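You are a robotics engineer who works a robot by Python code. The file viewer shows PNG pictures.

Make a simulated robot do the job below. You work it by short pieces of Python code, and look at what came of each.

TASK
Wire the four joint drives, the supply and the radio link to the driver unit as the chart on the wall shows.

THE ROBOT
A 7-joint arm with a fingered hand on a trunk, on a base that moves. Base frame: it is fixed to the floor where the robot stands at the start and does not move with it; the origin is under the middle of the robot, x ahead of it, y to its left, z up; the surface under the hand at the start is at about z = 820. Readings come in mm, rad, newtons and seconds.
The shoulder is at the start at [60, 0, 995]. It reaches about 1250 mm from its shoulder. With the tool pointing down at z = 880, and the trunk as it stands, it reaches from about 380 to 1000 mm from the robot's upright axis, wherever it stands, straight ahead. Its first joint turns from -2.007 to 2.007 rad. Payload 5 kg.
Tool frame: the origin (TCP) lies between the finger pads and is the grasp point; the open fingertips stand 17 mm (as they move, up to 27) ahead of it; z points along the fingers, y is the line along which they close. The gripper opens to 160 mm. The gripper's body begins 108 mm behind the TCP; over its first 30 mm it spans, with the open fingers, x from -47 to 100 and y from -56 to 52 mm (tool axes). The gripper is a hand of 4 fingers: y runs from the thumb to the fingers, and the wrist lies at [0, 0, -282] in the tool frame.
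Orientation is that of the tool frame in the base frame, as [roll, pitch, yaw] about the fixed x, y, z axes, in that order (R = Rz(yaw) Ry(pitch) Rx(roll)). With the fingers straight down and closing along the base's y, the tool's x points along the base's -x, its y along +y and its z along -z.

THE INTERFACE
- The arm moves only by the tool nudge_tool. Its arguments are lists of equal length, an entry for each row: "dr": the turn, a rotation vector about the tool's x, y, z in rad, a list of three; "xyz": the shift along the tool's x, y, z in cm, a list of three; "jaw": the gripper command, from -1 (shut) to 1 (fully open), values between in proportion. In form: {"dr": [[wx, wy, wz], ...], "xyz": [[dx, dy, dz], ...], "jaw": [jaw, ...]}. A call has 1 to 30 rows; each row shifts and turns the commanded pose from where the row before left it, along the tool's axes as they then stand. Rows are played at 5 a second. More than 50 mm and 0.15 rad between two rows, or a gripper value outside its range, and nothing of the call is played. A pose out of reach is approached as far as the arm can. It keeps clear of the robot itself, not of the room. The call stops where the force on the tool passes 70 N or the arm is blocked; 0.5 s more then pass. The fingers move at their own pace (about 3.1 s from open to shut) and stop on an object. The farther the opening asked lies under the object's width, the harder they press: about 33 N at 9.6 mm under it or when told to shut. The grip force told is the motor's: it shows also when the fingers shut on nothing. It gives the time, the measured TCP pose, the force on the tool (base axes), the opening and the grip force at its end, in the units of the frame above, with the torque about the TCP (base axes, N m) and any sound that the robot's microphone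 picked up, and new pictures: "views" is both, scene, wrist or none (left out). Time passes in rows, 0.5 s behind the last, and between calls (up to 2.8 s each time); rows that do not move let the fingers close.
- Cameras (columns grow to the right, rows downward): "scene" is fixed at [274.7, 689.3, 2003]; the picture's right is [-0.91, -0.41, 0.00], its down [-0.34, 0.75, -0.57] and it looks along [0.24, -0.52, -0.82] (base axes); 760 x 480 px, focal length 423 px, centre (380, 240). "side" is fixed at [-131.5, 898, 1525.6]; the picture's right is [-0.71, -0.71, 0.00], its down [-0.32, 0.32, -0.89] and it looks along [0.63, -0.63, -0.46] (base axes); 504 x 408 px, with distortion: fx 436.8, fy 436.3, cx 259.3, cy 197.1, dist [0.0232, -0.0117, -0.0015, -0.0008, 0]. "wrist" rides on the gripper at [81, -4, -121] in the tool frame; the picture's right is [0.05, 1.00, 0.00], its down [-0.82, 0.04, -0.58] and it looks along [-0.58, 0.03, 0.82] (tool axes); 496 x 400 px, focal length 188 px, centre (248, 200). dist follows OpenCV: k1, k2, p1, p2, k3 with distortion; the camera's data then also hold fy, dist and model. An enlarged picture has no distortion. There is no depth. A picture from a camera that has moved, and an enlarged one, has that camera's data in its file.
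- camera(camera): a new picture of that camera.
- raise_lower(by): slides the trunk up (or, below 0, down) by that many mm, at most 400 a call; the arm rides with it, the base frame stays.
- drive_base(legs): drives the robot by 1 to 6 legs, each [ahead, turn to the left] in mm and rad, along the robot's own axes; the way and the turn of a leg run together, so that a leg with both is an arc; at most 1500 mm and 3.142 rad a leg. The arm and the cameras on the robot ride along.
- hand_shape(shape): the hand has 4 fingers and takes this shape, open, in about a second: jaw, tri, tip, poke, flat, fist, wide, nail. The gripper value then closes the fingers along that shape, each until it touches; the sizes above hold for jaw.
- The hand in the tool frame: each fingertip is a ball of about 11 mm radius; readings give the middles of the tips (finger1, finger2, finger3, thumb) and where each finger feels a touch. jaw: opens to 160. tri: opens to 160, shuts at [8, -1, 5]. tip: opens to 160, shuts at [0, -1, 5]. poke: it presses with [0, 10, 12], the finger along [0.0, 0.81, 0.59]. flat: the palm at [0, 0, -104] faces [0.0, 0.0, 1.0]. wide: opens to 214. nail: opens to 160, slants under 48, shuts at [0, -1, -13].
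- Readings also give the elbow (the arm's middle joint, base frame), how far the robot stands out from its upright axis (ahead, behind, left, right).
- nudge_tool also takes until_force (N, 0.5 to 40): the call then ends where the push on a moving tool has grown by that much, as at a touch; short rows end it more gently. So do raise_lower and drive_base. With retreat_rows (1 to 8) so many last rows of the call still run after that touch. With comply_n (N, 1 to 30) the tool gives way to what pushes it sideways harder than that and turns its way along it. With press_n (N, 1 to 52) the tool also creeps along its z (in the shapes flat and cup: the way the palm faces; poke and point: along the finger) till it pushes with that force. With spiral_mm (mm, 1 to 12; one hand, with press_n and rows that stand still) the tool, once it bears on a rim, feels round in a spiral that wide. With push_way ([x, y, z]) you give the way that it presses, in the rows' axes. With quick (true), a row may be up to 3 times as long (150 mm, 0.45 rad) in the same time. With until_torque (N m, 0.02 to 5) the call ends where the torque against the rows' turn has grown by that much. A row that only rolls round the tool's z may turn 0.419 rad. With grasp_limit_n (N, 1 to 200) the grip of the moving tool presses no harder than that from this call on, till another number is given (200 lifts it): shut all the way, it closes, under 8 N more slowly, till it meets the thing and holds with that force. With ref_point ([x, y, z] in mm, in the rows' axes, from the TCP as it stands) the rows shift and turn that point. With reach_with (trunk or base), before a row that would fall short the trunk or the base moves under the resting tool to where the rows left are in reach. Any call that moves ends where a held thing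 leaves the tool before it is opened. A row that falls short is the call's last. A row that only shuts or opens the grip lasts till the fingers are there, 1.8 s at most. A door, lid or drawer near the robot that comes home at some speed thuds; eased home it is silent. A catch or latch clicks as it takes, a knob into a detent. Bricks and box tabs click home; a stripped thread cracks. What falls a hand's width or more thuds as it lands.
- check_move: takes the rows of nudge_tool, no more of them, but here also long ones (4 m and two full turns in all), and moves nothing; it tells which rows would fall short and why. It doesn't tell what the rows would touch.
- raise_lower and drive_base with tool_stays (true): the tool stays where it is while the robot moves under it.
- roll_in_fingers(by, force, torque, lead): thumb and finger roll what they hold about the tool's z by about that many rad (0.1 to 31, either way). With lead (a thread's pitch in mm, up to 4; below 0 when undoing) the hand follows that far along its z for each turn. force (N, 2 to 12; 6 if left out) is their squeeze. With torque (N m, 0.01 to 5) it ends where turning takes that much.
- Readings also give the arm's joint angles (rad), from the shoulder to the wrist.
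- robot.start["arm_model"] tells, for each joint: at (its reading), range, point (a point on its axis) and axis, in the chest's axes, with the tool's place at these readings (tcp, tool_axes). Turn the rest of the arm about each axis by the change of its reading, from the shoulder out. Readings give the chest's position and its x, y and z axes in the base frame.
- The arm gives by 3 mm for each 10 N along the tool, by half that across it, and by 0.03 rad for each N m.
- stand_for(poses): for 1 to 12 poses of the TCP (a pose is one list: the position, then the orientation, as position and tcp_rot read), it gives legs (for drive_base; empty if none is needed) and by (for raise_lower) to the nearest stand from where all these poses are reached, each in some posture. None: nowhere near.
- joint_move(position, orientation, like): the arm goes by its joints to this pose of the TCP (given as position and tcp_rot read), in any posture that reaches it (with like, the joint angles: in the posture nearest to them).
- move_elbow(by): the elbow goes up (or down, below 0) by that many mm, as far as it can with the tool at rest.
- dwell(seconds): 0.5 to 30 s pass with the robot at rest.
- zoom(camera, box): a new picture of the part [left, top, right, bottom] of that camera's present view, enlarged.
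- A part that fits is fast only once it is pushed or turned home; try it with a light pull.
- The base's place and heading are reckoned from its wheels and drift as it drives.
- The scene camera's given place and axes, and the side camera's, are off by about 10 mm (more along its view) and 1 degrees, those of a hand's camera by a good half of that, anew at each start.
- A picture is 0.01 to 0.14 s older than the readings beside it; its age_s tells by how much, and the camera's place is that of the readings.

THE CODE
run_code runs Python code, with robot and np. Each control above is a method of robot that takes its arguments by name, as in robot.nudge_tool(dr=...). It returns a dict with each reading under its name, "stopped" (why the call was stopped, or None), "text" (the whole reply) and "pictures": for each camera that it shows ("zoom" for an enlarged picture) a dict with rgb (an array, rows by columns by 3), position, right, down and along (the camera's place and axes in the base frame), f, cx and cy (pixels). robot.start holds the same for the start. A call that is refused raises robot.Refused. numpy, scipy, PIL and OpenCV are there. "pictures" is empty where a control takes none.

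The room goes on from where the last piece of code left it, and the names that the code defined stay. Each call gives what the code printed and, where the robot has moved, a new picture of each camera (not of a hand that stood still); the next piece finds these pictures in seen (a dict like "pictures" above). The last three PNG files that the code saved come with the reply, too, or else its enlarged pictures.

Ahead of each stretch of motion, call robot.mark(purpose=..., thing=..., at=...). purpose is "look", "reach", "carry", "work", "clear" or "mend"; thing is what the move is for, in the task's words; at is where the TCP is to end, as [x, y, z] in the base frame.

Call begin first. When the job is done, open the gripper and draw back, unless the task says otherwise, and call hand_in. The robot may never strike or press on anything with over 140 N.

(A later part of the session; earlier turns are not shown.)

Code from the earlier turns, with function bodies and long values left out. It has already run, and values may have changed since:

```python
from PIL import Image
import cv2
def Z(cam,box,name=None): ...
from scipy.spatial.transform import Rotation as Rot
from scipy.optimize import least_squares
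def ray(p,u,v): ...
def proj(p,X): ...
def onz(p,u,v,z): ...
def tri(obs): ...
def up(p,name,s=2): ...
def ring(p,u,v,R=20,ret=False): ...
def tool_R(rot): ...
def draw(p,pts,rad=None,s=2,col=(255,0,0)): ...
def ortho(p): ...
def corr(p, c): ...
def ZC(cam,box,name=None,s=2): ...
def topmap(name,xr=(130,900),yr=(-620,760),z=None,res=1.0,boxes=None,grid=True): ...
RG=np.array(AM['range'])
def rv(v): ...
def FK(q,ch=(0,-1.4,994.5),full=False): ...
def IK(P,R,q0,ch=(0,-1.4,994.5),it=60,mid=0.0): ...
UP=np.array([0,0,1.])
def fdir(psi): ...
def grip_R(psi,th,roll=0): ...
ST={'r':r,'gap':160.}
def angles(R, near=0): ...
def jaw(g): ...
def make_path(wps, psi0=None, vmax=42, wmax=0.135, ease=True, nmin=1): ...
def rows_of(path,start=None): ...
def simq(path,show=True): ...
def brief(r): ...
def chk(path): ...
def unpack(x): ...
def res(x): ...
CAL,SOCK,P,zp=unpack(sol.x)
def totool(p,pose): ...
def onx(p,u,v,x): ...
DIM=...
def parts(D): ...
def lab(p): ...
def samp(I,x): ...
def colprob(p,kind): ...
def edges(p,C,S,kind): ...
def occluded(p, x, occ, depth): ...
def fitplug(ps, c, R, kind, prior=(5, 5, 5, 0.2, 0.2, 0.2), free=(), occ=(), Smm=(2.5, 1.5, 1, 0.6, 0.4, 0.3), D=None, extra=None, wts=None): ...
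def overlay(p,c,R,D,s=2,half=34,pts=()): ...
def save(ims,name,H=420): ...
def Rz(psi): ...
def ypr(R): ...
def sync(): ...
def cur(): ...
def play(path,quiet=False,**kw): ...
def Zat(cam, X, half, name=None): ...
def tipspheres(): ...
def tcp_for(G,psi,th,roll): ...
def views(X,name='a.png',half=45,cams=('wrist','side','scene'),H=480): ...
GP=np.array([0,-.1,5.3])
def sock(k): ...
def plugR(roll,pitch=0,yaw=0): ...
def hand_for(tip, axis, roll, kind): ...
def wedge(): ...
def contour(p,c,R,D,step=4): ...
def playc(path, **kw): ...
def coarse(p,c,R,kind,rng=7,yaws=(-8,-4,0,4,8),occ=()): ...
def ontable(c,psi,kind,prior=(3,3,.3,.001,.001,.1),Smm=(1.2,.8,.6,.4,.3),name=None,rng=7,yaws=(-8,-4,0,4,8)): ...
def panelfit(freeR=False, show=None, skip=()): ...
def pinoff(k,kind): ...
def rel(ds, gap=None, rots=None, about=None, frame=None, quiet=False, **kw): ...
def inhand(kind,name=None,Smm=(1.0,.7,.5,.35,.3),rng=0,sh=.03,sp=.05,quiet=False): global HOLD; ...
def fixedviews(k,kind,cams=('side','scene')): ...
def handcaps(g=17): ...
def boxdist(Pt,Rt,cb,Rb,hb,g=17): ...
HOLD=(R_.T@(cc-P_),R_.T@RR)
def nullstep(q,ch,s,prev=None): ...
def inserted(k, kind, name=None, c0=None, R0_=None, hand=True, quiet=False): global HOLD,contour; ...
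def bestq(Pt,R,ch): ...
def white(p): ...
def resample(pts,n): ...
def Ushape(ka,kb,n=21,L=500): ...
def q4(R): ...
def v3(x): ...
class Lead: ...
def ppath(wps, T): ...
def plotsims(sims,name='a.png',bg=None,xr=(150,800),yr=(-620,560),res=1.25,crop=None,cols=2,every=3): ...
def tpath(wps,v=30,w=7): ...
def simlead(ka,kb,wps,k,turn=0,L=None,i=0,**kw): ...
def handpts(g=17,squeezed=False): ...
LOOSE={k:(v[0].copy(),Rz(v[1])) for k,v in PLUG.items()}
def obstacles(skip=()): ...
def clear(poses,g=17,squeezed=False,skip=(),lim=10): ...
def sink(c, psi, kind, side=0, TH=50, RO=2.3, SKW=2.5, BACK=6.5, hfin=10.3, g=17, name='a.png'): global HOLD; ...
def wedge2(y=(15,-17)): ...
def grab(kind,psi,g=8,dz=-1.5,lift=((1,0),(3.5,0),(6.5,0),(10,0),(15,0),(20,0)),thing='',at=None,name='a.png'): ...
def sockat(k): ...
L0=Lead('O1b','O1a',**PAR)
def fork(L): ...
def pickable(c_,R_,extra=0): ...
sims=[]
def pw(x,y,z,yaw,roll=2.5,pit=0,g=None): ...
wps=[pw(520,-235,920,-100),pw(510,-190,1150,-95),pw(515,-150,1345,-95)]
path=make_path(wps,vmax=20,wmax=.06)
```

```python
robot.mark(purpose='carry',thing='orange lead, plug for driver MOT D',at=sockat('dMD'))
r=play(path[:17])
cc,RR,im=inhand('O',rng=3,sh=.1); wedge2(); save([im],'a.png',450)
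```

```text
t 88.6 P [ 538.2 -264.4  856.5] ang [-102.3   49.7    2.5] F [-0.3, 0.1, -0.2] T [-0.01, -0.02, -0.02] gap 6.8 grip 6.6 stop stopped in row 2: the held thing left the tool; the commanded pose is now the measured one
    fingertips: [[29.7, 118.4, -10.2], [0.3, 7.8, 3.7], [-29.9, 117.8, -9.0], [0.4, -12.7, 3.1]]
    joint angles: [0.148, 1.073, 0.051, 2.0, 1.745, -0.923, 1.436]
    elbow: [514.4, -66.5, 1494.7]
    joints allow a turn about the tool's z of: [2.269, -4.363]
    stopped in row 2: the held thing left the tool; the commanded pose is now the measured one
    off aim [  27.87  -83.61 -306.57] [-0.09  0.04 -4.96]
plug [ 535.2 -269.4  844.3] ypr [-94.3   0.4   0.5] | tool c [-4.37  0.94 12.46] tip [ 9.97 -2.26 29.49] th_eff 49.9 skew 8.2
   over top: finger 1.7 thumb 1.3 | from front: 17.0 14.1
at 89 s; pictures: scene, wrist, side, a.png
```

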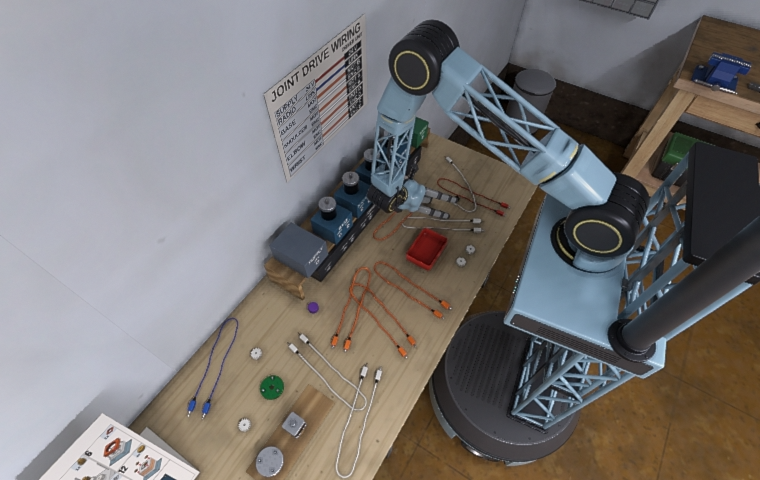

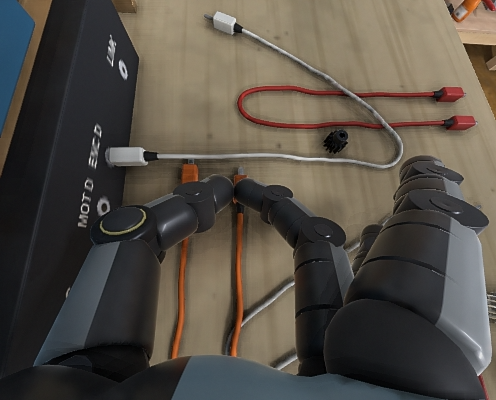

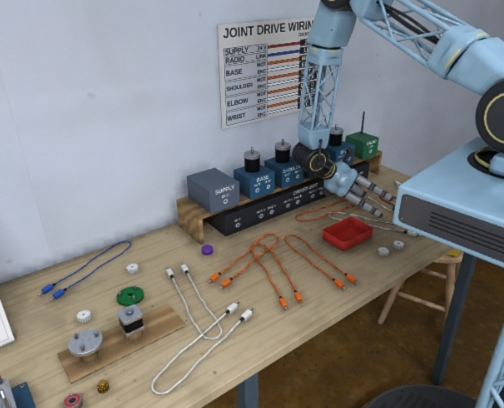

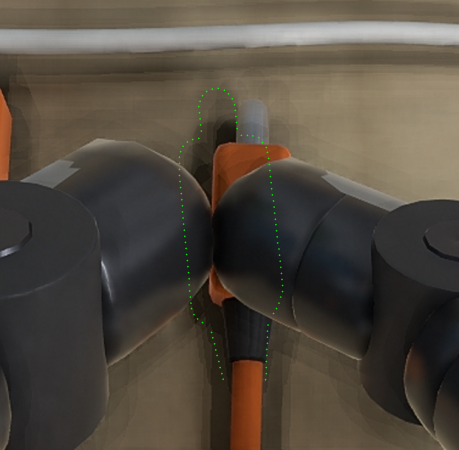

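```python
print(ST['r']['text'])
Hold0=(np.array([-1.9485,-1.6292,14.9894]),np.array([[0.6467,0.0153,0.7626],[-0.0437,-0.9974,0.0571],[0.7615,-0.0703,-0.6444]]))
old=np.array(Image.open('c.png').convert('RGB'))
P_,R_=cur(); base=corr(ST['wpic'],CAL['wrist'])
c0=P_+R_@Hold0[0]; R0_=R_@Hold0[1]
s=6; im=cv2.resize(old,None,fx=s,fy=s,interpolation=cv2.INTER_CUBIC)
for X in contour(base,c0,R0_,DIM['O'],step=.6)[:,4:6]: cv2.circle(im,(int(X[0]*s*2),int(X[1]*s*2)),1,(0,255,0),-1)
u,v=(proj(base,c0)*s*2).astype(int)
Image.fromarray(im[v-400:v+450,u-550:u+550]).save('a.png')
p=Zat('wrist',c0,50); Image.fromarray(p['rgb']).resize((992,800)).save('b.png')
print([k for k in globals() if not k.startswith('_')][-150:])
```

```text
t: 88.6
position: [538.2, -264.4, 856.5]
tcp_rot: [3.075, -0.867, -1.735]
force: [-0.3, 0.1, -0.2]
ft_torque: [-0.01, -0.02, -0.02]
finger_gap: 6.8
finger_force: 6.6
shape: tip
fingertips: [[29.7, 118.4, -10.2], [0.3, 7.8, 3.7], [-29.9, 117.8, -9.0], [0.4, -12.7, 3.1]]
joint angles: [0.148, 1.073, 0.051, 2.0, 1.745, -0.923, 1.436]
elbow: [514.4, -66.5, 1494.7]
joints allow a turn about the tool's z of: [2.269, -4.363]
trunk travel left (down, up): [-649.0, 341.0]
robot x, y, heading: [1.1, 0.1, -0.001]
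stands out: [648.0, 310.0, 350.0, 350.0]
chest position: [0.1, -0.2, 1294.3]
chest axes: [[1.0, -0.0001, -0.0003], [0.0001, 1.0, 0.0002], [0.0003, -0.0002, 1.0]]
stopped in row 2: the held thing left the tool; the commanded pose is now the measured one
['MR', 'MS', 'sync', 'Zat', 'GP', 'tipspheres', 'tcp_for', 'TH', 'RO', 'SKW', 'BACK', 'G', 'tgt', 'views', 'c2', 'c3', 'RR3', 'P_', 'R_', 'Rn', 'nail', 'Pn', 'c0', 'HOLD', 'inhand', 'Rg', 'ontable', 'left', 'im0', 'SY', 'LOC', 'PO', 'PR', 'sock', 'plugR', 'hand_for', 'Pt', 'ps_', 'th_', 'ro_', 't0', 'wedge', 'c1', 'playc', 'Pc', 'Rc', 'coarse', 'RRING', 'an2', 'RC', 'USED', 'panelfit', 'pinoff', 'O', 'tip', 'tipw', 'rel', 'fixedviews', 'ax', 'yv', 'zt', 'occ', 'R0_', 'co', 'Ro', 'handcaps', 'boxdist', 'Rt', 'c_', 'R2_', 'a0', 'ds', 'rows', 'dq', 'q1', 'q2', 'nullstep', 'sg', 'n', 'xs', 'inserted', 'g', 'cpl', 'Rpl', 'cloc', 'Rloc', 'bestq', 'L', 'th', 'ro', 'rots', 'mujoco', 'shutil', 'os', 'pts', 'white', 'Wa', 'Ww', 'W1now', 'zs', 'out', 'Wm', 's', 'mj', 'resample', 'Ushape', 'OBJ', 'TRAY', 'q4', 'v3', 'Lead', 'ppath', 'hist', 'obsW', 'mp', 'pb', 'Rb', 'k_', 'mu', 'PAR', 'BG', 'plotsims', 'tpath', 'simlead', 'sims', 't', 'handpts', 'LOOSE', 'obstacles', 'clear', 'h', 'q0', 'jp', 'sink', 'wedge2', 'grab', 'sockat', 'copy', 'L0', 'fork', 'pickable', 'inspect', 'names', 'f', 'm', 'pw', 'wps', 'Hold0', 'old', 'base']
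at 89 s; pictures: a.png, b.png
```

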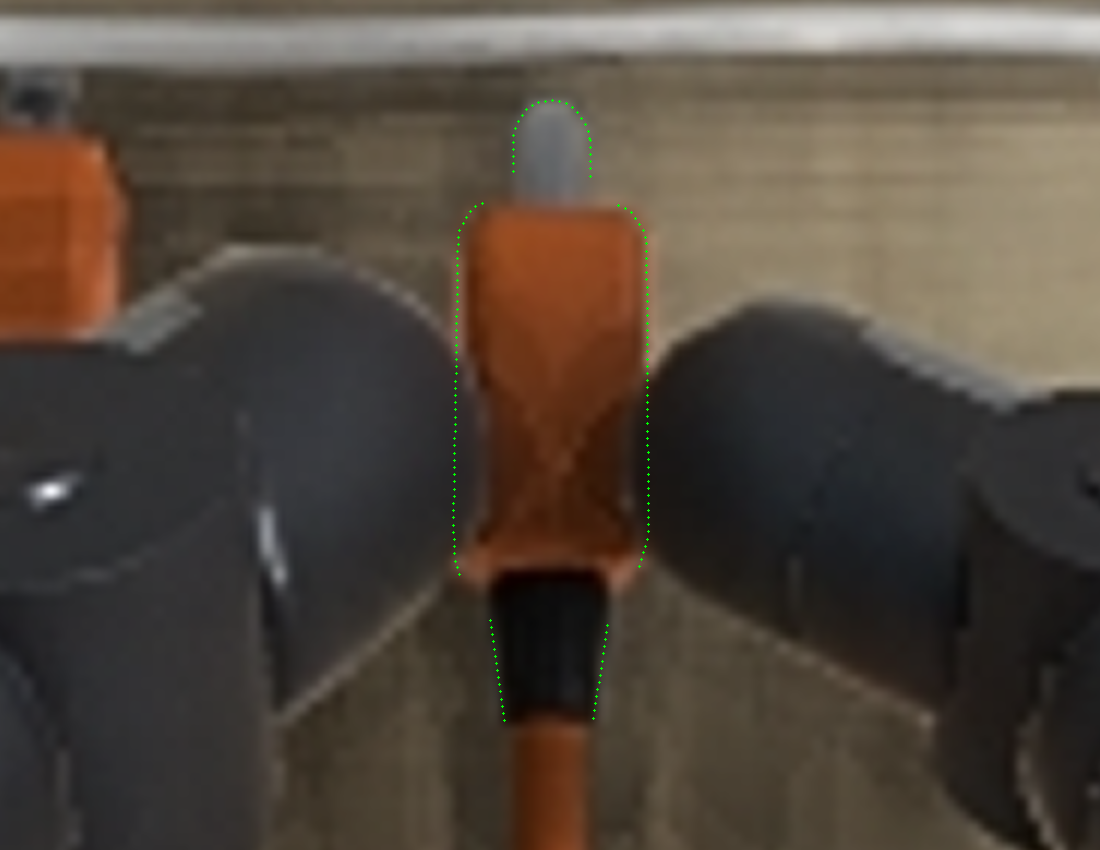

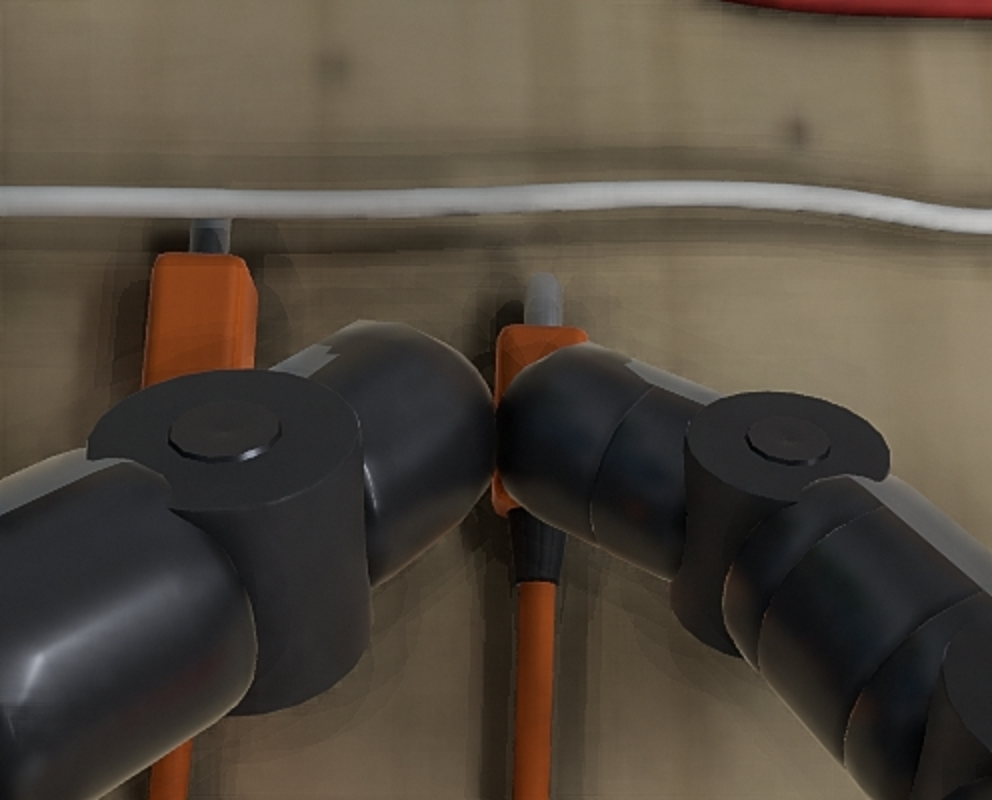

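```python
r=robot.dwell(seconds=0.5); print(r['text']); print(r.keys())
print(path[0][2],ST['gap'])
print(robot.start['text'][:3000])
```

```text
t: 89.2
position: [537.6, -262.4, 857.7]
tcp_rot: [3.075, -0.867, -1.735]
force: [-0.7, 0.4, 0.1]
mean force: [0.04, 0.08, -0.2]
ft_torque: [0.0, -0.02, 0.01]
finger_gap: 6.8
finger_force: 0.1
shape: tip
fingertips: [[30.7, 124.0, -13.8], [0.6, 14.6, 5.2], [-30.9, 123.5, -14.1], [-0.9, -16.2, 4.0]]
joint angles: [0.148, 1.072, 0.051, 2.0, 1.745, -0.923, 1.436]
elbow: [513.6, -66.2, 1494.5]
trunk travel left (down, up): [-649.0, 341.0]
robot x, y, heading: [1.0, 0.1, -0.001]
stands out: [647.0, 310.0, 350.0, 350.0]
chest position: [-0.4, 0.2, 1294.4]
chest axes: [[1.0, 0.0, 0.0], [0.0, 1.0, -0.0001], [0.0, 0.0001, 1.0]]
dict_keys(['stopped', 'text', 't', 'position', 'tcp_rot', 'force', 'mean force', 'ft_torque', 'finger_gap', 'finger_force', 'shape', 'fingertips', 'joint angles', 'elbow', 'trunk travel left (down, up)', 'robot x, y, heading', 'stands out', 'chest position', 'chest axes', 'pictures'])
8.0 8.0
t: 0.0
position: [368.2, -520.5, 1115.4]
tcp_rot: [3.14, -0.002, -3.141]
force: [0.2, -0.2, 0.2]
ft_torque: [0.0, -0.02, -0.01]
finger_gap: 160.1
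finger_force: 0.1
shape: jaw
fingertips: [[30.0, 89.6, 6.9], [0.3, 90.8, 7.8], [-30.0, 91.0, 7.1], [0.3, -92.3, 3.9]]
joint angles: [1.367, 0.23, 0.4, 1.614, -0.093, 1.314, -2.524]
elbow: [107.4, -143.3, 1473.3]
trunk travel left (down, up): [-350.0, 640.0]
robot x, y, heading: [1.0, 0.1, -0.001]
stands out: [429.0, 310.0, 350.0, 629.0]
chest position: [0.1, -1.4, 994.5]
chest axes: [[1.0, 0.0, 0.0], [0.0, 1.0, 0.0001], [0.0, -0.0001, 1.0]]
at 89 s; pictures: scene, wrist, side
```

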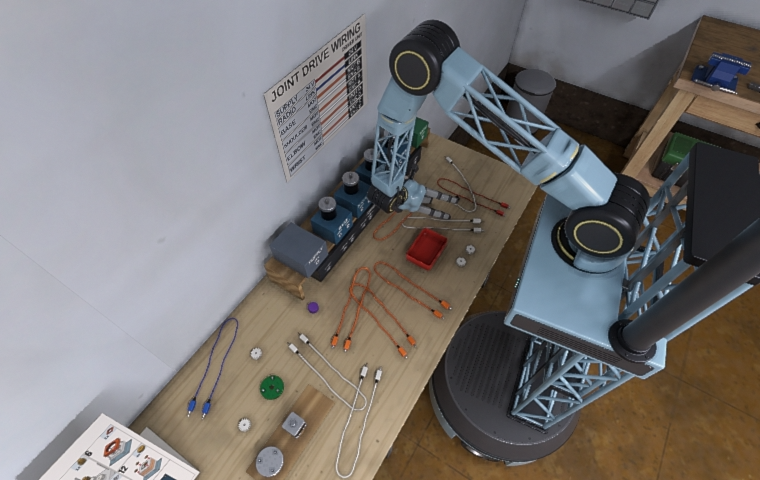

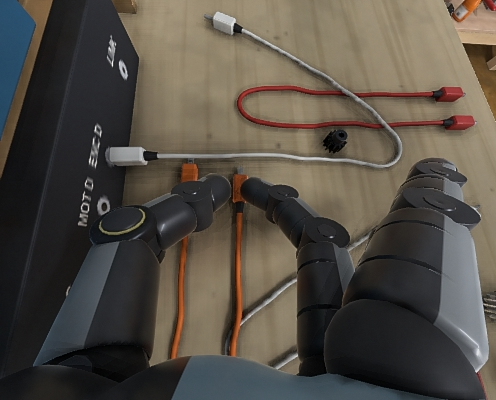

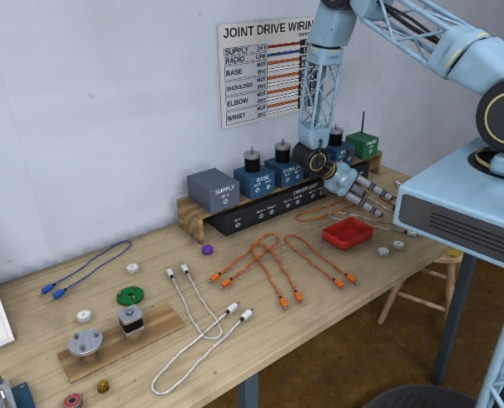

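```python
ST['r']=r; sync()
c,psi,im=ontable(np.array([537,-276,826.7]),-100,'O',name='a.png',rng=9)
ca,psia,im2=ontable(np.array([577.2,-294,826.7]),-100,'O',rng=5)
save([im,im2],'a.png',450)
for TH_,RO_ in ((60,5),(63,6),(66,7),(68,8)):
    G=c-fdir(psi)*6; G[2]=820.2+12+17.5*np.sin(np.radians(RO_))
    pose=(tcp_for(G,psi-2.5,TH_,RO_),grip_R(psi-2.5,TH_,RO_))
    print(TH_,RO_,clear([pose],lim=8), bestq(pose[0],pose[1],np.array(r['chest position']))[0].round(2))
print(r['fingertips'])
```

```text
on table [ 531.25 -274.75  826.27] [-101.3   -0.     0. ]
on table [ 575.75 -291.89  826.43] [-100.3    0.     0. ]
60 5 {'table/tDIP': 3.8, 'table/tnail': -1.7, 'table/f3': -2.9, 'table/ftip': 4.3, 'table/ttip': -0.4, 'O1a/ttip': 6.0} [ 0.15  1.2   0.1   1.9   1.76 -1.15  1.44]
63 6 {'table/tmid': 7.3, 'table/tDIP': 2.2, 'table/tnail': -1.4, 'table/f3': -2.1, 'table/ftip': 5.0, 'table/ttip': -0.5, 'O1a/ttip': 6.0} [ 0.12  1.23  0.09  1.87  1.78 -1.19  1.43]
66 7 {'table/tmid': 5.8, 'table/tDIP': 0.6, 'table/tnail': -1.0, 'table/f3': -1.2, 'table/tMCP': 7.8, 'table/ftip': 5.7, 'table/ttip': -0.6, 'O1a/ttip': 6.1} [ 0.1   1.26  0.07  1.85  1.8  -1.23  1.41]
68 8 {'table/tmid': 4.7, 'table/tDIP': -0.6, 'table/tnail': -0.8, 'table/plate': 7.5, 'table/f3': 0.3, 'table/tMCP': 5.0, 'table/ftip': 6.3, 'table/ttip': -0.7, 'O1a/ttip': 6.2} [ 0.08  1.27  0.06  1.83  1.81 -1.26  1.4 ]
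[[30.7, 124.0, -13.8], [0.6, 14.6, 5.2], [-30.9, 123.5, -14.1], [-0.9, -16.2, 4.0]]
at 89 s; pictures: a.png
```

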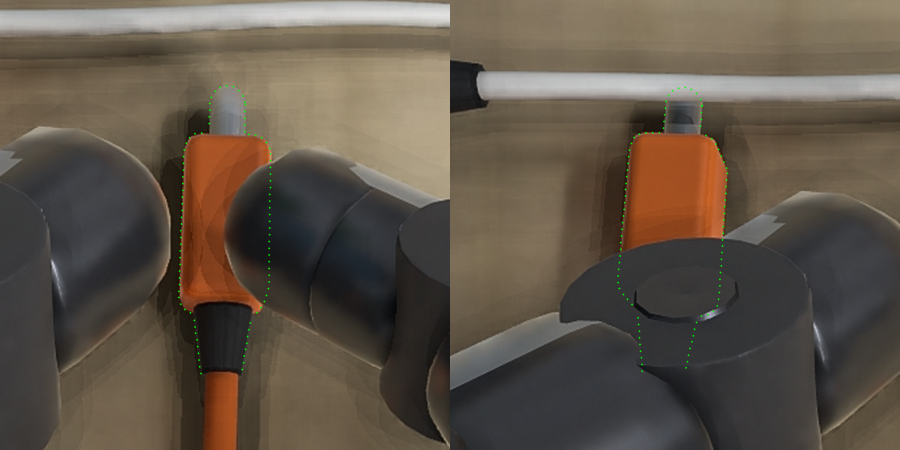

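```python
def tipz(r=None):
    r=r or ST['r']; P_,R_=cur(); T=P_+np.array(r['fingertips'])@R_.T
    print('   tip heights f1 %.1f f2 %.1f f3 %.1f thumb %.1f'%tuple(T[:,2]-820.2)); return T
def sink2(c,psi,kind,side=0,TH=65,RO=6,SKW=2.5,BACK=6.0,hfin=8.5,g=17,name='a.png',htop=27,**kw):
    global HOLD
    left=np.cross(UP,fdir(psi)); Rg=grip_R(psi-SKW,TH,RO); G=c-fdir(psi)*BACK; G[2]=c[2]-6.5
    t0=tcp_for(G,psi-SKW,TH,RO); P_,R_=cur(); sg=np.clip(side,-1.3,1.3)
    top=t0+UP*htop+left*sg; w=Rot.from_matrix(R_.T@Rg).as_rotvec(); n=max(1,int(np.ceil(max(np.linalg.norm(top-P_)/12,np.linalg.norm(w)/.08))))
    path=[(P_+(top-P_)*(i+1)/n,R_@rv(w*(i+1)/n),g) for i in range(n)]
    path+=[(t0+UP*h+left*l,Rg,g) for h,l in ((20.5,sg),(17.5,sg+(side-sg)*.45),(15,side),(11.5,side),(hfin,side),(hfin,side))]
    r=play(path,**kw); ST['cmd']=path[-1][:2]; tipz()
    P_,R_=cur(); c1=c+left*np.sign(side)*max(0,abs(side)-2)
    p=Zat('wrist',c1,36); occ=tipspheres(); c0,R0_=coarse(p,c1,Rz(psi),kind,rng=4,occ=occ,yaws=(-6,-3,0,3,6))
    cc,RR,_=fitplug([p],c0,R0_,kind,prior=(3,3,1.,.003,.003,.1),occ=occ,Smm=(1,.7,.5,.35,.3))
    HOLD=(R_.T@(cc-P_),R_.T@RR); print('plug',cc.round(1),ypr(RR).round(1),'tool c',HOLD[0].round(2)); wedge2()
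    im=overlay(p,cc,RR,DIM[kind]); save([im],name,550); return cc,RR
robot.mark(purpose='mend',thing='orange plug that slipped out',at=[532,-266,838])
cc,RR=sink2(c,psi,'O',side=0)
print(ST['r']['fingertips'])
```

```text
t 91.7 P [ 534.9 -266.2  837.8] ang [-103.8   65.3    6.7] F [3.7, -2.3, 22.1] T [0.04, 0.44, 0.02] gap 17.1 grip 0.0 stop None
    fingertips: [[30.7, 124.0, -13.8], [-0.1, 19.4, 6.1], [-28.6, 125.3, -16.0], [0.5, -19.5, 4.6]]
    touch: [-, -, -, [-7.0, -21.7, 18.3]]
    joint angles: [0.044, 1.248, 0.005, 1.854, 1.838, -1.159, 1.401]
    elbow: [549.2, -21.5, 1410.4]
    joints allow a turn about the tool's z of: [2.269, -4.363]
    off aim [ 0.3  -1.22  6.02] [-0.31  0.78  0.11]
   tip heights f1 64.2 f2 16.0 f3 11.7 thumb 12.6
plug [ 530.  -274.5  826.4] [-101.1    0.     0.1] tool c [-5.26  0.56 13.11]
   over top: finger 2.8 thumb -0.1 | from front: 17.8 18.2
[[30.7, 124.0, -13.8], [-0.1, 19.4, 6.1], [-28.6, 125.3, -16.0], [0.5, -19.5, 4.6]]
at 92 s; pictures: scene, wrist, side, a.png
```

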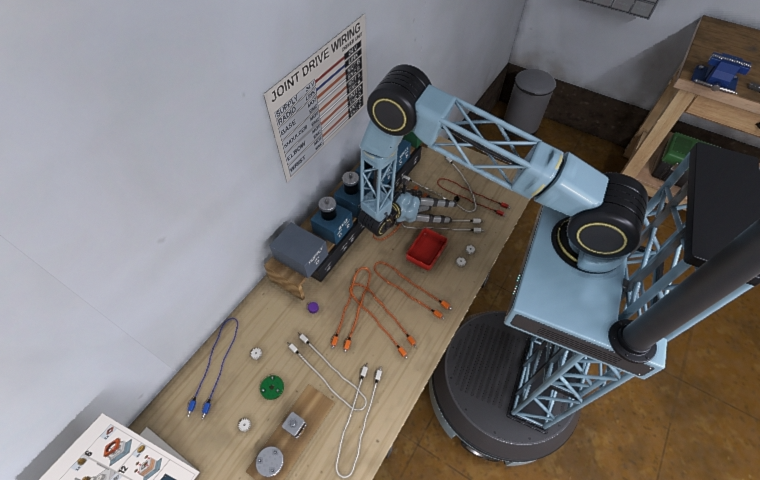

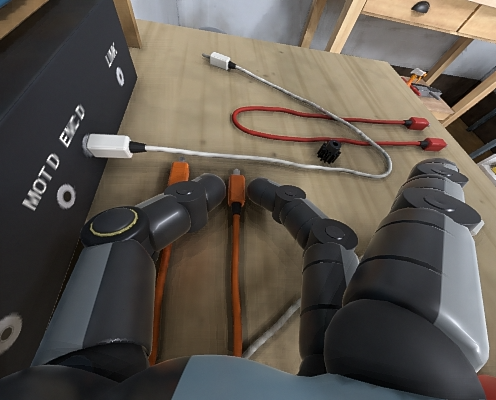

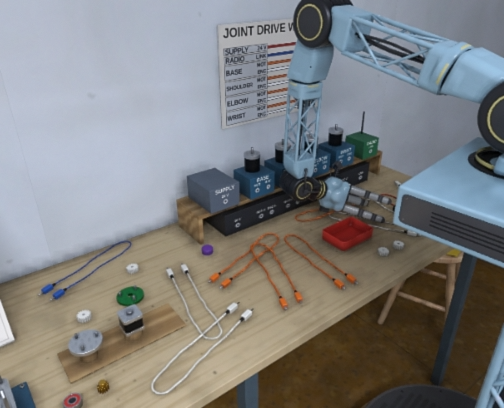

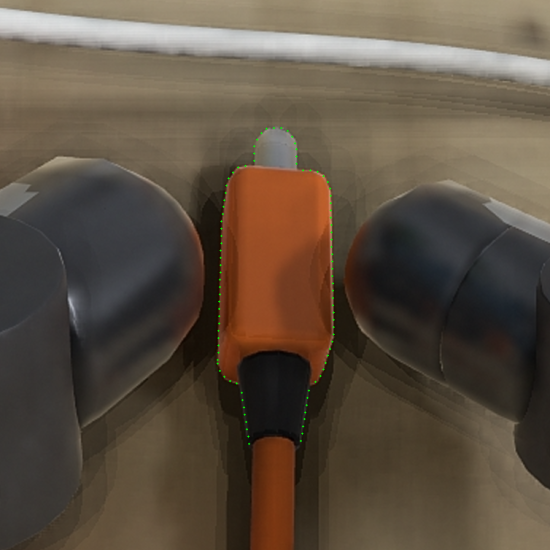

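```python
def realgap():
    T=np.array(ST['r']['fingertips']); return np.linalg.norm(T[1]-T[3])-22
c=cc.copy(); psi=ypr(RR)[0]
G=c-fdir(psi)*6.0; G[2]=820.2
def gp(h,th,ro,sk=2.5): return tcp_for(G+UP*h,psi-sk,th,ro),grip_R(psi-sk,th,ro)
path=[(*gp(h,th,ro),17) for h,th,ro in ((10.5,62,4.5),(11,57.5,2),(11,53.5,0),(10.8,52,-1),(10.8,52,-1))]
r=playc(path); tipz()
cc,RR,im=inhand('O',rng=3,sh=1); wedge2(); save([im],'a.png',500)
```

```text
t 93.2 P [ 531.2 -267.4  840.5] ang [-102.5   51.4    2.2] F [1.0, -4.0, 16.2] T [0.83, 1.79, 0.41] gap 17.9 grip 0.1 stop None
    fingertips: [[30.7, 124.0, -13.8], [-0.1, 19.4, 6.1], [-30.7, 123.4, -13.9], [-0.2, -21.1, 4.0]]
    touch: [-, -, [-38.6, 124.0, -7.8], -]
    joint angles: [0.129, 1.119, 0.031, 1.986, 1.728, -0.93, 1.48]
    elbow: [524.9, -58.3, 1472.8]
    joints allow a turn about the tool's z of: [2.269, -4.538]
   tip heights f1 55.6 f2 15.1 f3 7.6 thumb 14.8
plug [ 529.2 -274.9  826.8] ypr [-101.3    9.2    2.7] | tool c [-3.95 -1.38 13.79] tip [ 7.08 -1.99 33.38] th_eff 60.6 skew 1.5
   over top: finger 2.0 thumb 0.4 | from front: 18.2 19.2
at 93 s; pictures: scene, wrist, side, a.png
```

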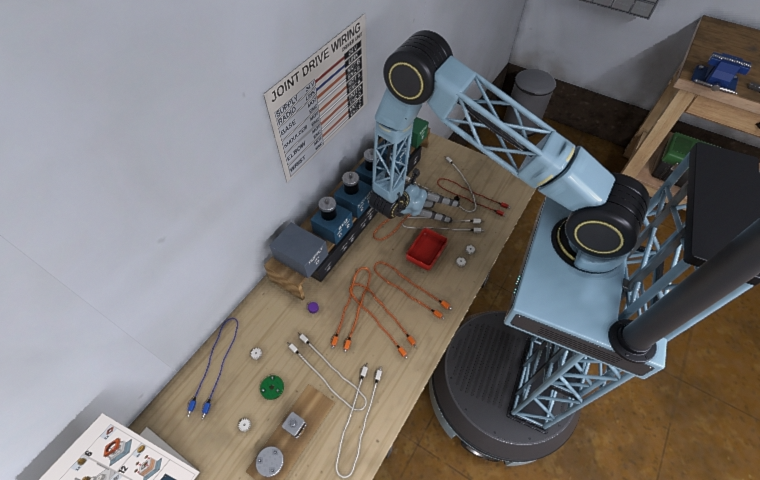

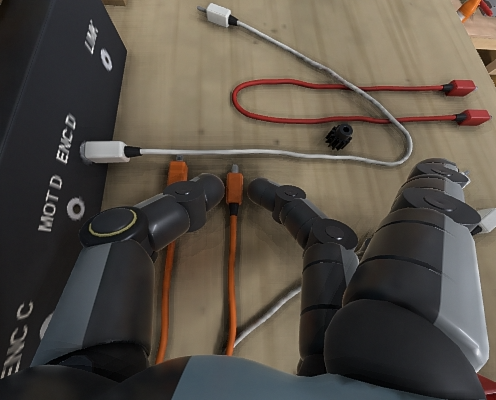

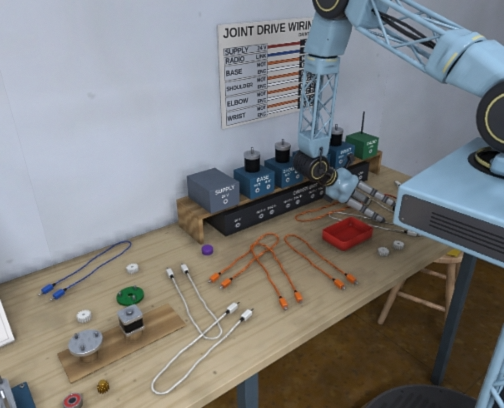

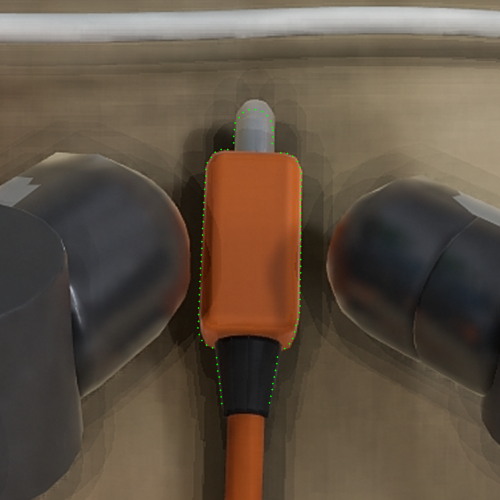

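```python
cc,psi,_=ontable(cc*[1,1,0]+[0,0,826.7],psi,'O',rng=3,yaws=(-2,0,2))
P_,R_=cur(); HOLD=(R_.T@(cc-P_),R_.T@Rz(psi)); G=cc-fdir(psi)*6.0; G[2]=820.2
r=playc([(*gp(9.3,52,-1),17),(*gp(9.3,52,-1),6),(*gp(9.3,52,-1),6),(*gp(9.3,52,-1),6)],grasp_limit_n=2); tipz()
shots=[]
def shot():
    P_,R_=cur(); p=Zat('wrist',P_+R_@HOLD[0],30); u,v=proj(p,P_+R_@GP).astype(int); shots.append((ST['r']['t'],p,P_,R_,p['rgb'][max(0,v-190):v+130,u-110:u+110]))
shot()
if ST['r']['finger_force']>1:
    r=playc([(*gp(h,52,ro),6) for h,ro in ((12,0.3),(15,1.7),(18.5,2.7))]); tipz(); shot()
    for i in range(3):
        if r['stopped']: break
        r=playc([(*gp(18.5,52,2.7),6)]*2); shot()
save([s[4] for s in shots],'a.png',480); print([s[0] for s in shots])
```

```text
on table [ 529.09 -274.68  826.58] [-101.6   -0.     0. ]
t 94.7 P [ 530.6 -268.3  839.1] ang [-102.7   51.3    2.2] F [1.7, -6.3, 20.4] T [0.93, 1.99, 0.6] gap 11.5 grip 1.5 stop None
    mean force: [2.0, -6.56, 20.62]
    fingertips: [[29.8, 116.1, -7.9], [-0.5, 15.7, 6.3], [-30.2, 123.9, -14.7], [0.1, -17.9, 4.3]]
    touch: [-, [-1.5, 5.9, 7.0], [-36.2, 123.7, -9.0], [-5.1, -16.0, 14.1]]
    joint angles: [0.133, 1.121, 0.031, 1.984, 1.731, -0.93, 1.478]
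    elbow: [524.2, -58.1, 1474.7]
    joints allow a turn about the tool's z of: [2.269, -4.538]
   tip heights f1 52.1 f2 15.4 f3 9.6 thumb 15.8
t 95.6 P [ 529.2 -266.1  842.8] ang [-103.9   51.9    3.3] F [-1.0, 0.0, 0.6] T [0.12, 0.16, -0.01] gap 11.5 grip 2.5 stop None
    fingertips: [[29.8, 116.1, -7.9], [-0.5, 15.7, 6.3], [-30.7, 120.3, -9.1], [0.1, -17.9, 4.3]]
    touch: [-, [-1.3, 6.4, 7.5], -, [-2.2, -7.2, 5.7]]
    joint angles: [0.136, 1.117, 0.042, 1.97, 1.773, -0.953, 1.44]
    elbow: [522.9, -58.4, 1475.3]
    joints allow a turn about the tool's z of: [2.269, -4.363]
   tip heights f1 57.4 f2 19.2 f3 10.8 thumb 19.0
t 96.3 P [ 529.1 -266.2  843. ] ang [-104.1   51.9    3.2] F [-0.9, 0.0, 1.6] T [0.16, 0.25, -0.03] gap 11.5 grip 2.0 stop None
    mean force: [-1.35, 0.41, 1.86]
    fingertips: [[29.8, 116.1, -7.9], [-0.5, 15.7, 6.3], [-29.8, 118.5, -10.3], [0.1, -17.9, 4.3]]
    touch: [-, [-2.3, 6.3, 7.3], -, [-1.9, -6.9, 4.8]]
    joint angles: [0.136, 1.117, 0.042, 1.97, 1.775, -0.955, 1.442]
    elbow: [522.9, -58.4, 1475.3]
    joints allow a turn about the tool's z of: [2.269, -4.363]
t 96.8 P [ 529.1 -266.2  842.9] ang [-104.1   51.9    3.3] F [-1.5, 0.6, 2.6] T [0.15, 0.24, 0.03] gap 11.5 grip 1.8 stop None
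    mean force: [-0.99, 0.68, 2.17]
    fingertips: [[29.8, 116.1, -7.9], [-0.5, 15.7, 6.3], [-29.8, 118.5, -10.3], [0.1, -17.9, 4.3]]
    touch: [-, [-2.4, 6.0, 6.8], -, [-1.8, -7.0, 5.7]]
    joint angles: [0.136, 1.117, 0.042, 1.97, 1.775, -0.955, 1.44]
    elbow: [522.9, -58.4, 1475.3]
    joints allow a turn about the tool's z of: [2.269, -4.363]
t 97.3 P [ 529.1 -266.2  842.9] ang [-104.1   51.9    3.3] F [-0.3, 0.5, 2.4] T [0.12, 0.29, -0.01] gap 11.5 grip 2.1 stop None
    mean force: [-1.33, 0.17, 2.1]
    fingertips: [[29.8, 116.1, -7.9], [-0.5, 15.7, 6.3], [-29.8, 118.5, -10.3], [0.1, -17.9, 4.3]]
    touch: [-, [-2.3, 6.4, 6.8], -, [-2.4, -7.4, 5.6]]
    joint angles: [0.136, 1.117, 0.042, 1.97, 1.775, -0.955, 1.44]
    elbow: [522.9, -58.4, 1475.3]
    joints allow a turn about the tool's z of: [2.269, -4.363]
[94.7, 95.6, 96.3, 96.8, 97.3]
at 97 s; pictures: scene, wrist, side, a.png
```

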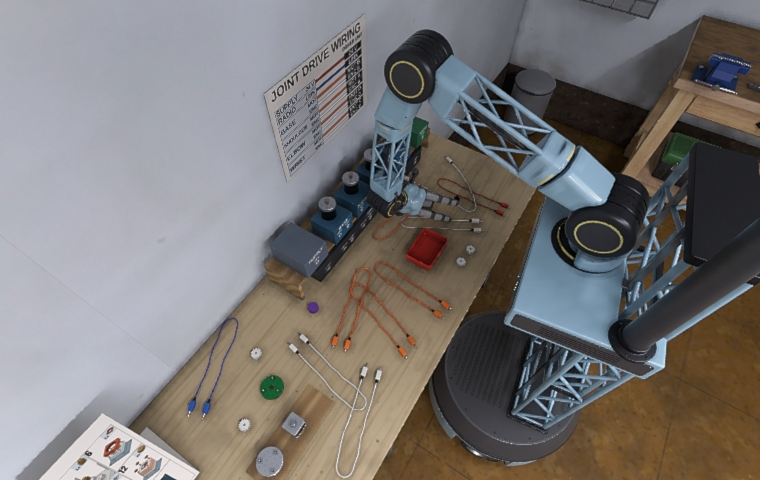

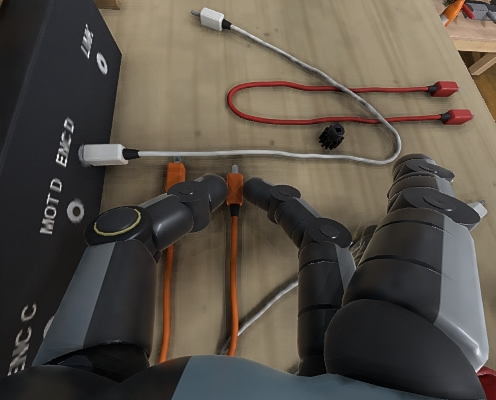

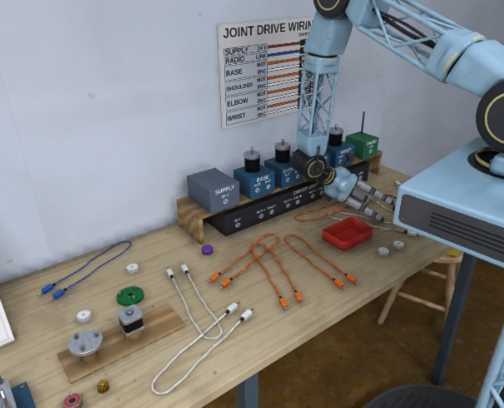

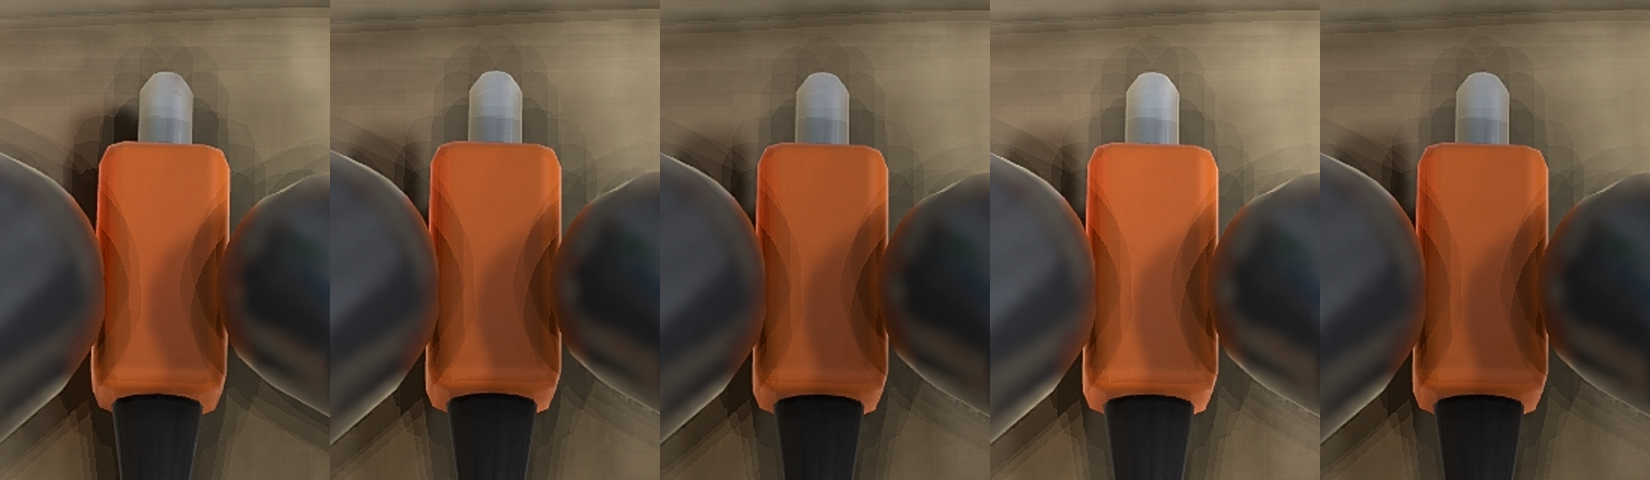

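```python
def prof(p,P_,R_):
    # positions of cross edges along the plug, in mm in the tool-fixed plane of its top
    c0=P_+R_@HOLD[0]; R0=R_@HOLD[1]; s=np.arange(-26,26,.05); out=[]
    L=cv2.GaussianBlur(p['rgb'].astype(np.float32),(0,0),1.0)
    for lo,hi,zz,ys in ((11,15,6.0,np.linspace(-3,3,13)),(-15,-10.5,4.2,np.linspace(-1.5,1.5,7)),(20,24.5,0,np.linspace(-.4,.4,3)),(-26,-20,2.9,np.linspace(-.6,.6,3))):
        s=np.arange(lo,hi,.03); X=c0+s[:,None,None]*R0[:,0]+ys[None,:,None]*R0[:,1]+zz*R0[:,2]
        V=samp(L,proj(p,X.reshape(-1,3))).reshape(len(s),len(ys),3).mean(1); g=np.linalg.norm(np.gradient(V,axis=0),axis=1); w=np.clip(g-.55*g.max(),0,None); out.append((w*s).sum()/w.sum())
    return np.array(out)
for t,p,P_,R_,_ in shots: print(t,prof(p,P_,R_).round(2))
def hover(r=None):
    r=r or ST['r']; T=np.array(r['fingertips']); tc=r['touch']; u=HOLD[1][:,2]
    return [None if tc[i] is None or isinstance(tc[i],str) else round(float((T[i]-np.array(tc[i]))@u),1) for i in (1,3)]
print(ST['r']['touch'],hover())
```

```text
94.7 [ 11.64 -13.5   22.46 -23.64]
95.6 [ 11.77 -13.39  22.6  -23.54]
96.3 [ 11.54 -13.58  22.38 -23.71]
96.8 [ 11.54 -13.58  22.39 -23.7 ]
97.3 [ 11.55 -13.58  22.39 -23.7 ]
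[None, [-2.3, 6.4, 6.8], None, [-2.4, -7.4, 5.6]] [2.1, 2.4]
at 97 s; pictures: none, as the robot has not moved
```

```python
cc,RR,im0=inhand('O',rng=0,sh=.1,sp=.02)
robot.mark(purpose='carry',thing='orange lead, plug for driver MOT D',at=sockat('dMD'))
wps=[pw(518,-235,920,-100),pw(510,-190,1150,-95),pw(515,-150,1345,-95)]
path=make_path(wps,vmax=20,wmax=.06); LIFT=path
r=play(path[:8]); print(hover())
cc,RR,im=inhand('O',rng=2,sh=.1); save([im0,im],'a.png',450)
```

```text
plug [ 529.3 -272.8  831. ] ypr [-101.9   -1.3    0.2] | tool c [-4.5  -0.89 13.27] tip [ 9.78 -1.7  30.63] th_eff 50.6 skew 2.1
t 99.0 P [ 519.3 -231.5  920.5] ang [-101.8   50.4    2.1] F [0.3, 0.6, -0.1] T [0.0, -0.02, -0.01] gap 8.0 grip 1.4 stop stopped in row 7: the held thing left the tool; the commanded pose is now the measured one
    fingertips: [[29.1, 117.4, -9.7], [-0.9, 12.6, 5.5], [-29.9, 120.4, -11.4], [-0.3, -16.2, 4.4]]
    joint angles: [0.11, 0.937, 0.077, 2.119, 1.796, -0.956, 1.433]
    elbow: [486.7, -44.5, 1554.5]
    joints allow a turn about the tool's z of: [2.269, -4.363]
    stopped in row 7: the held thing left the tool; the commanded pose is now the measured one
    off aim [  3.05 -14.95 -54.84] [ 0.2  -0.31 -1.01]
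Traceback (most recent call last):
  File "code88", line 5, in <module>
    r=play(path[:8]); print(hover())
                            ~~~~~^^
  File "code87", line 11, in hover
    r=r or ST['r']; T=np.array(r['fingertips']); tc=r['touch']; u=HOLD[1][:,2]
                                                    ~^^^^^^^^^
KeyError: 'touch'
at 99 s; pictures: scene, wrist, side, 419_zoom.png
```

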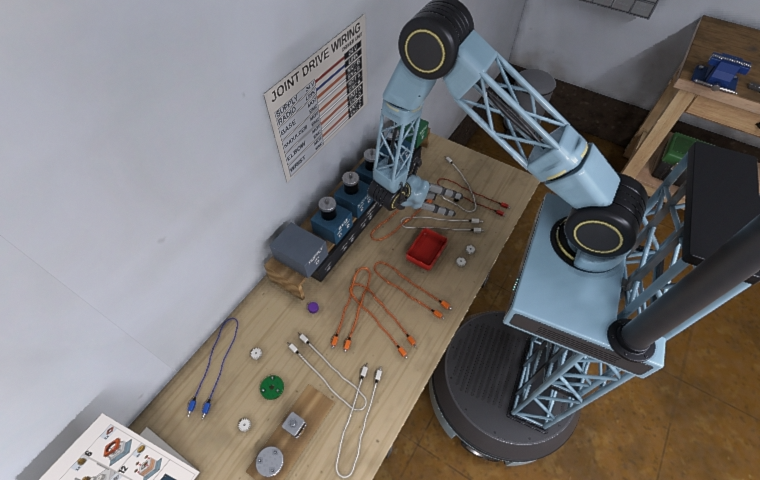

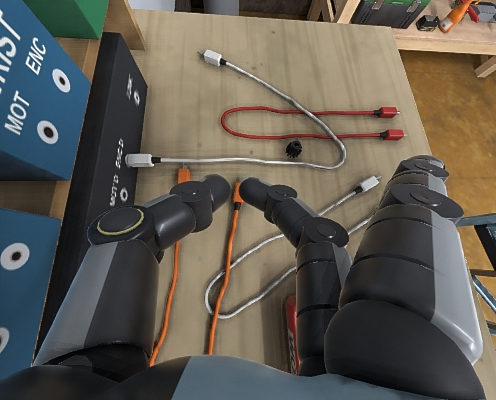

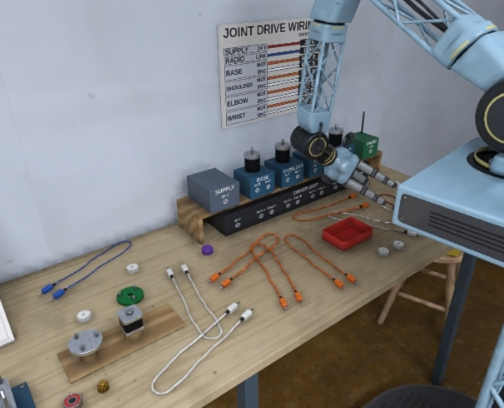

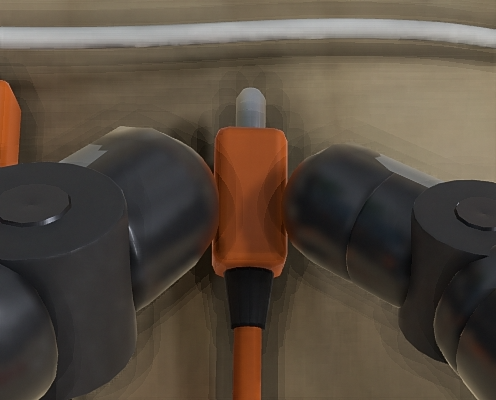

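```python
def hover(r=None):
    r=r or ST['r']; T=np.array(r['fingertips']); tc=r.get('touch') or [None]*4; u=HOLD[1][:,2]
    return [None if tc[i] is None else round(float((T[i]-np.array(tc[i]))@u),1) for i in (1,3)]
sync(); print(ST['P'])
p=Zat('wrist',np.array([535,-260,826.]),70); Image.fromarray(p['rgb']).resize((992,800)).save('a.png')
base=corr(ST['wpic'],CAL['wrist']); print(onz(base,237,192,826.7),onz(base,184,176,826.7))
topmap('b.png',xr=(230,700),yr=(-560,200),res=.75);
```

```text
[ 519.6167 -231.752   920.092 ]
[ 510.7223 -261.544   826.7   ] [ 574.3803 -293.1127  826.7   ]
at 99 s; pictures: a.png, b.png
```

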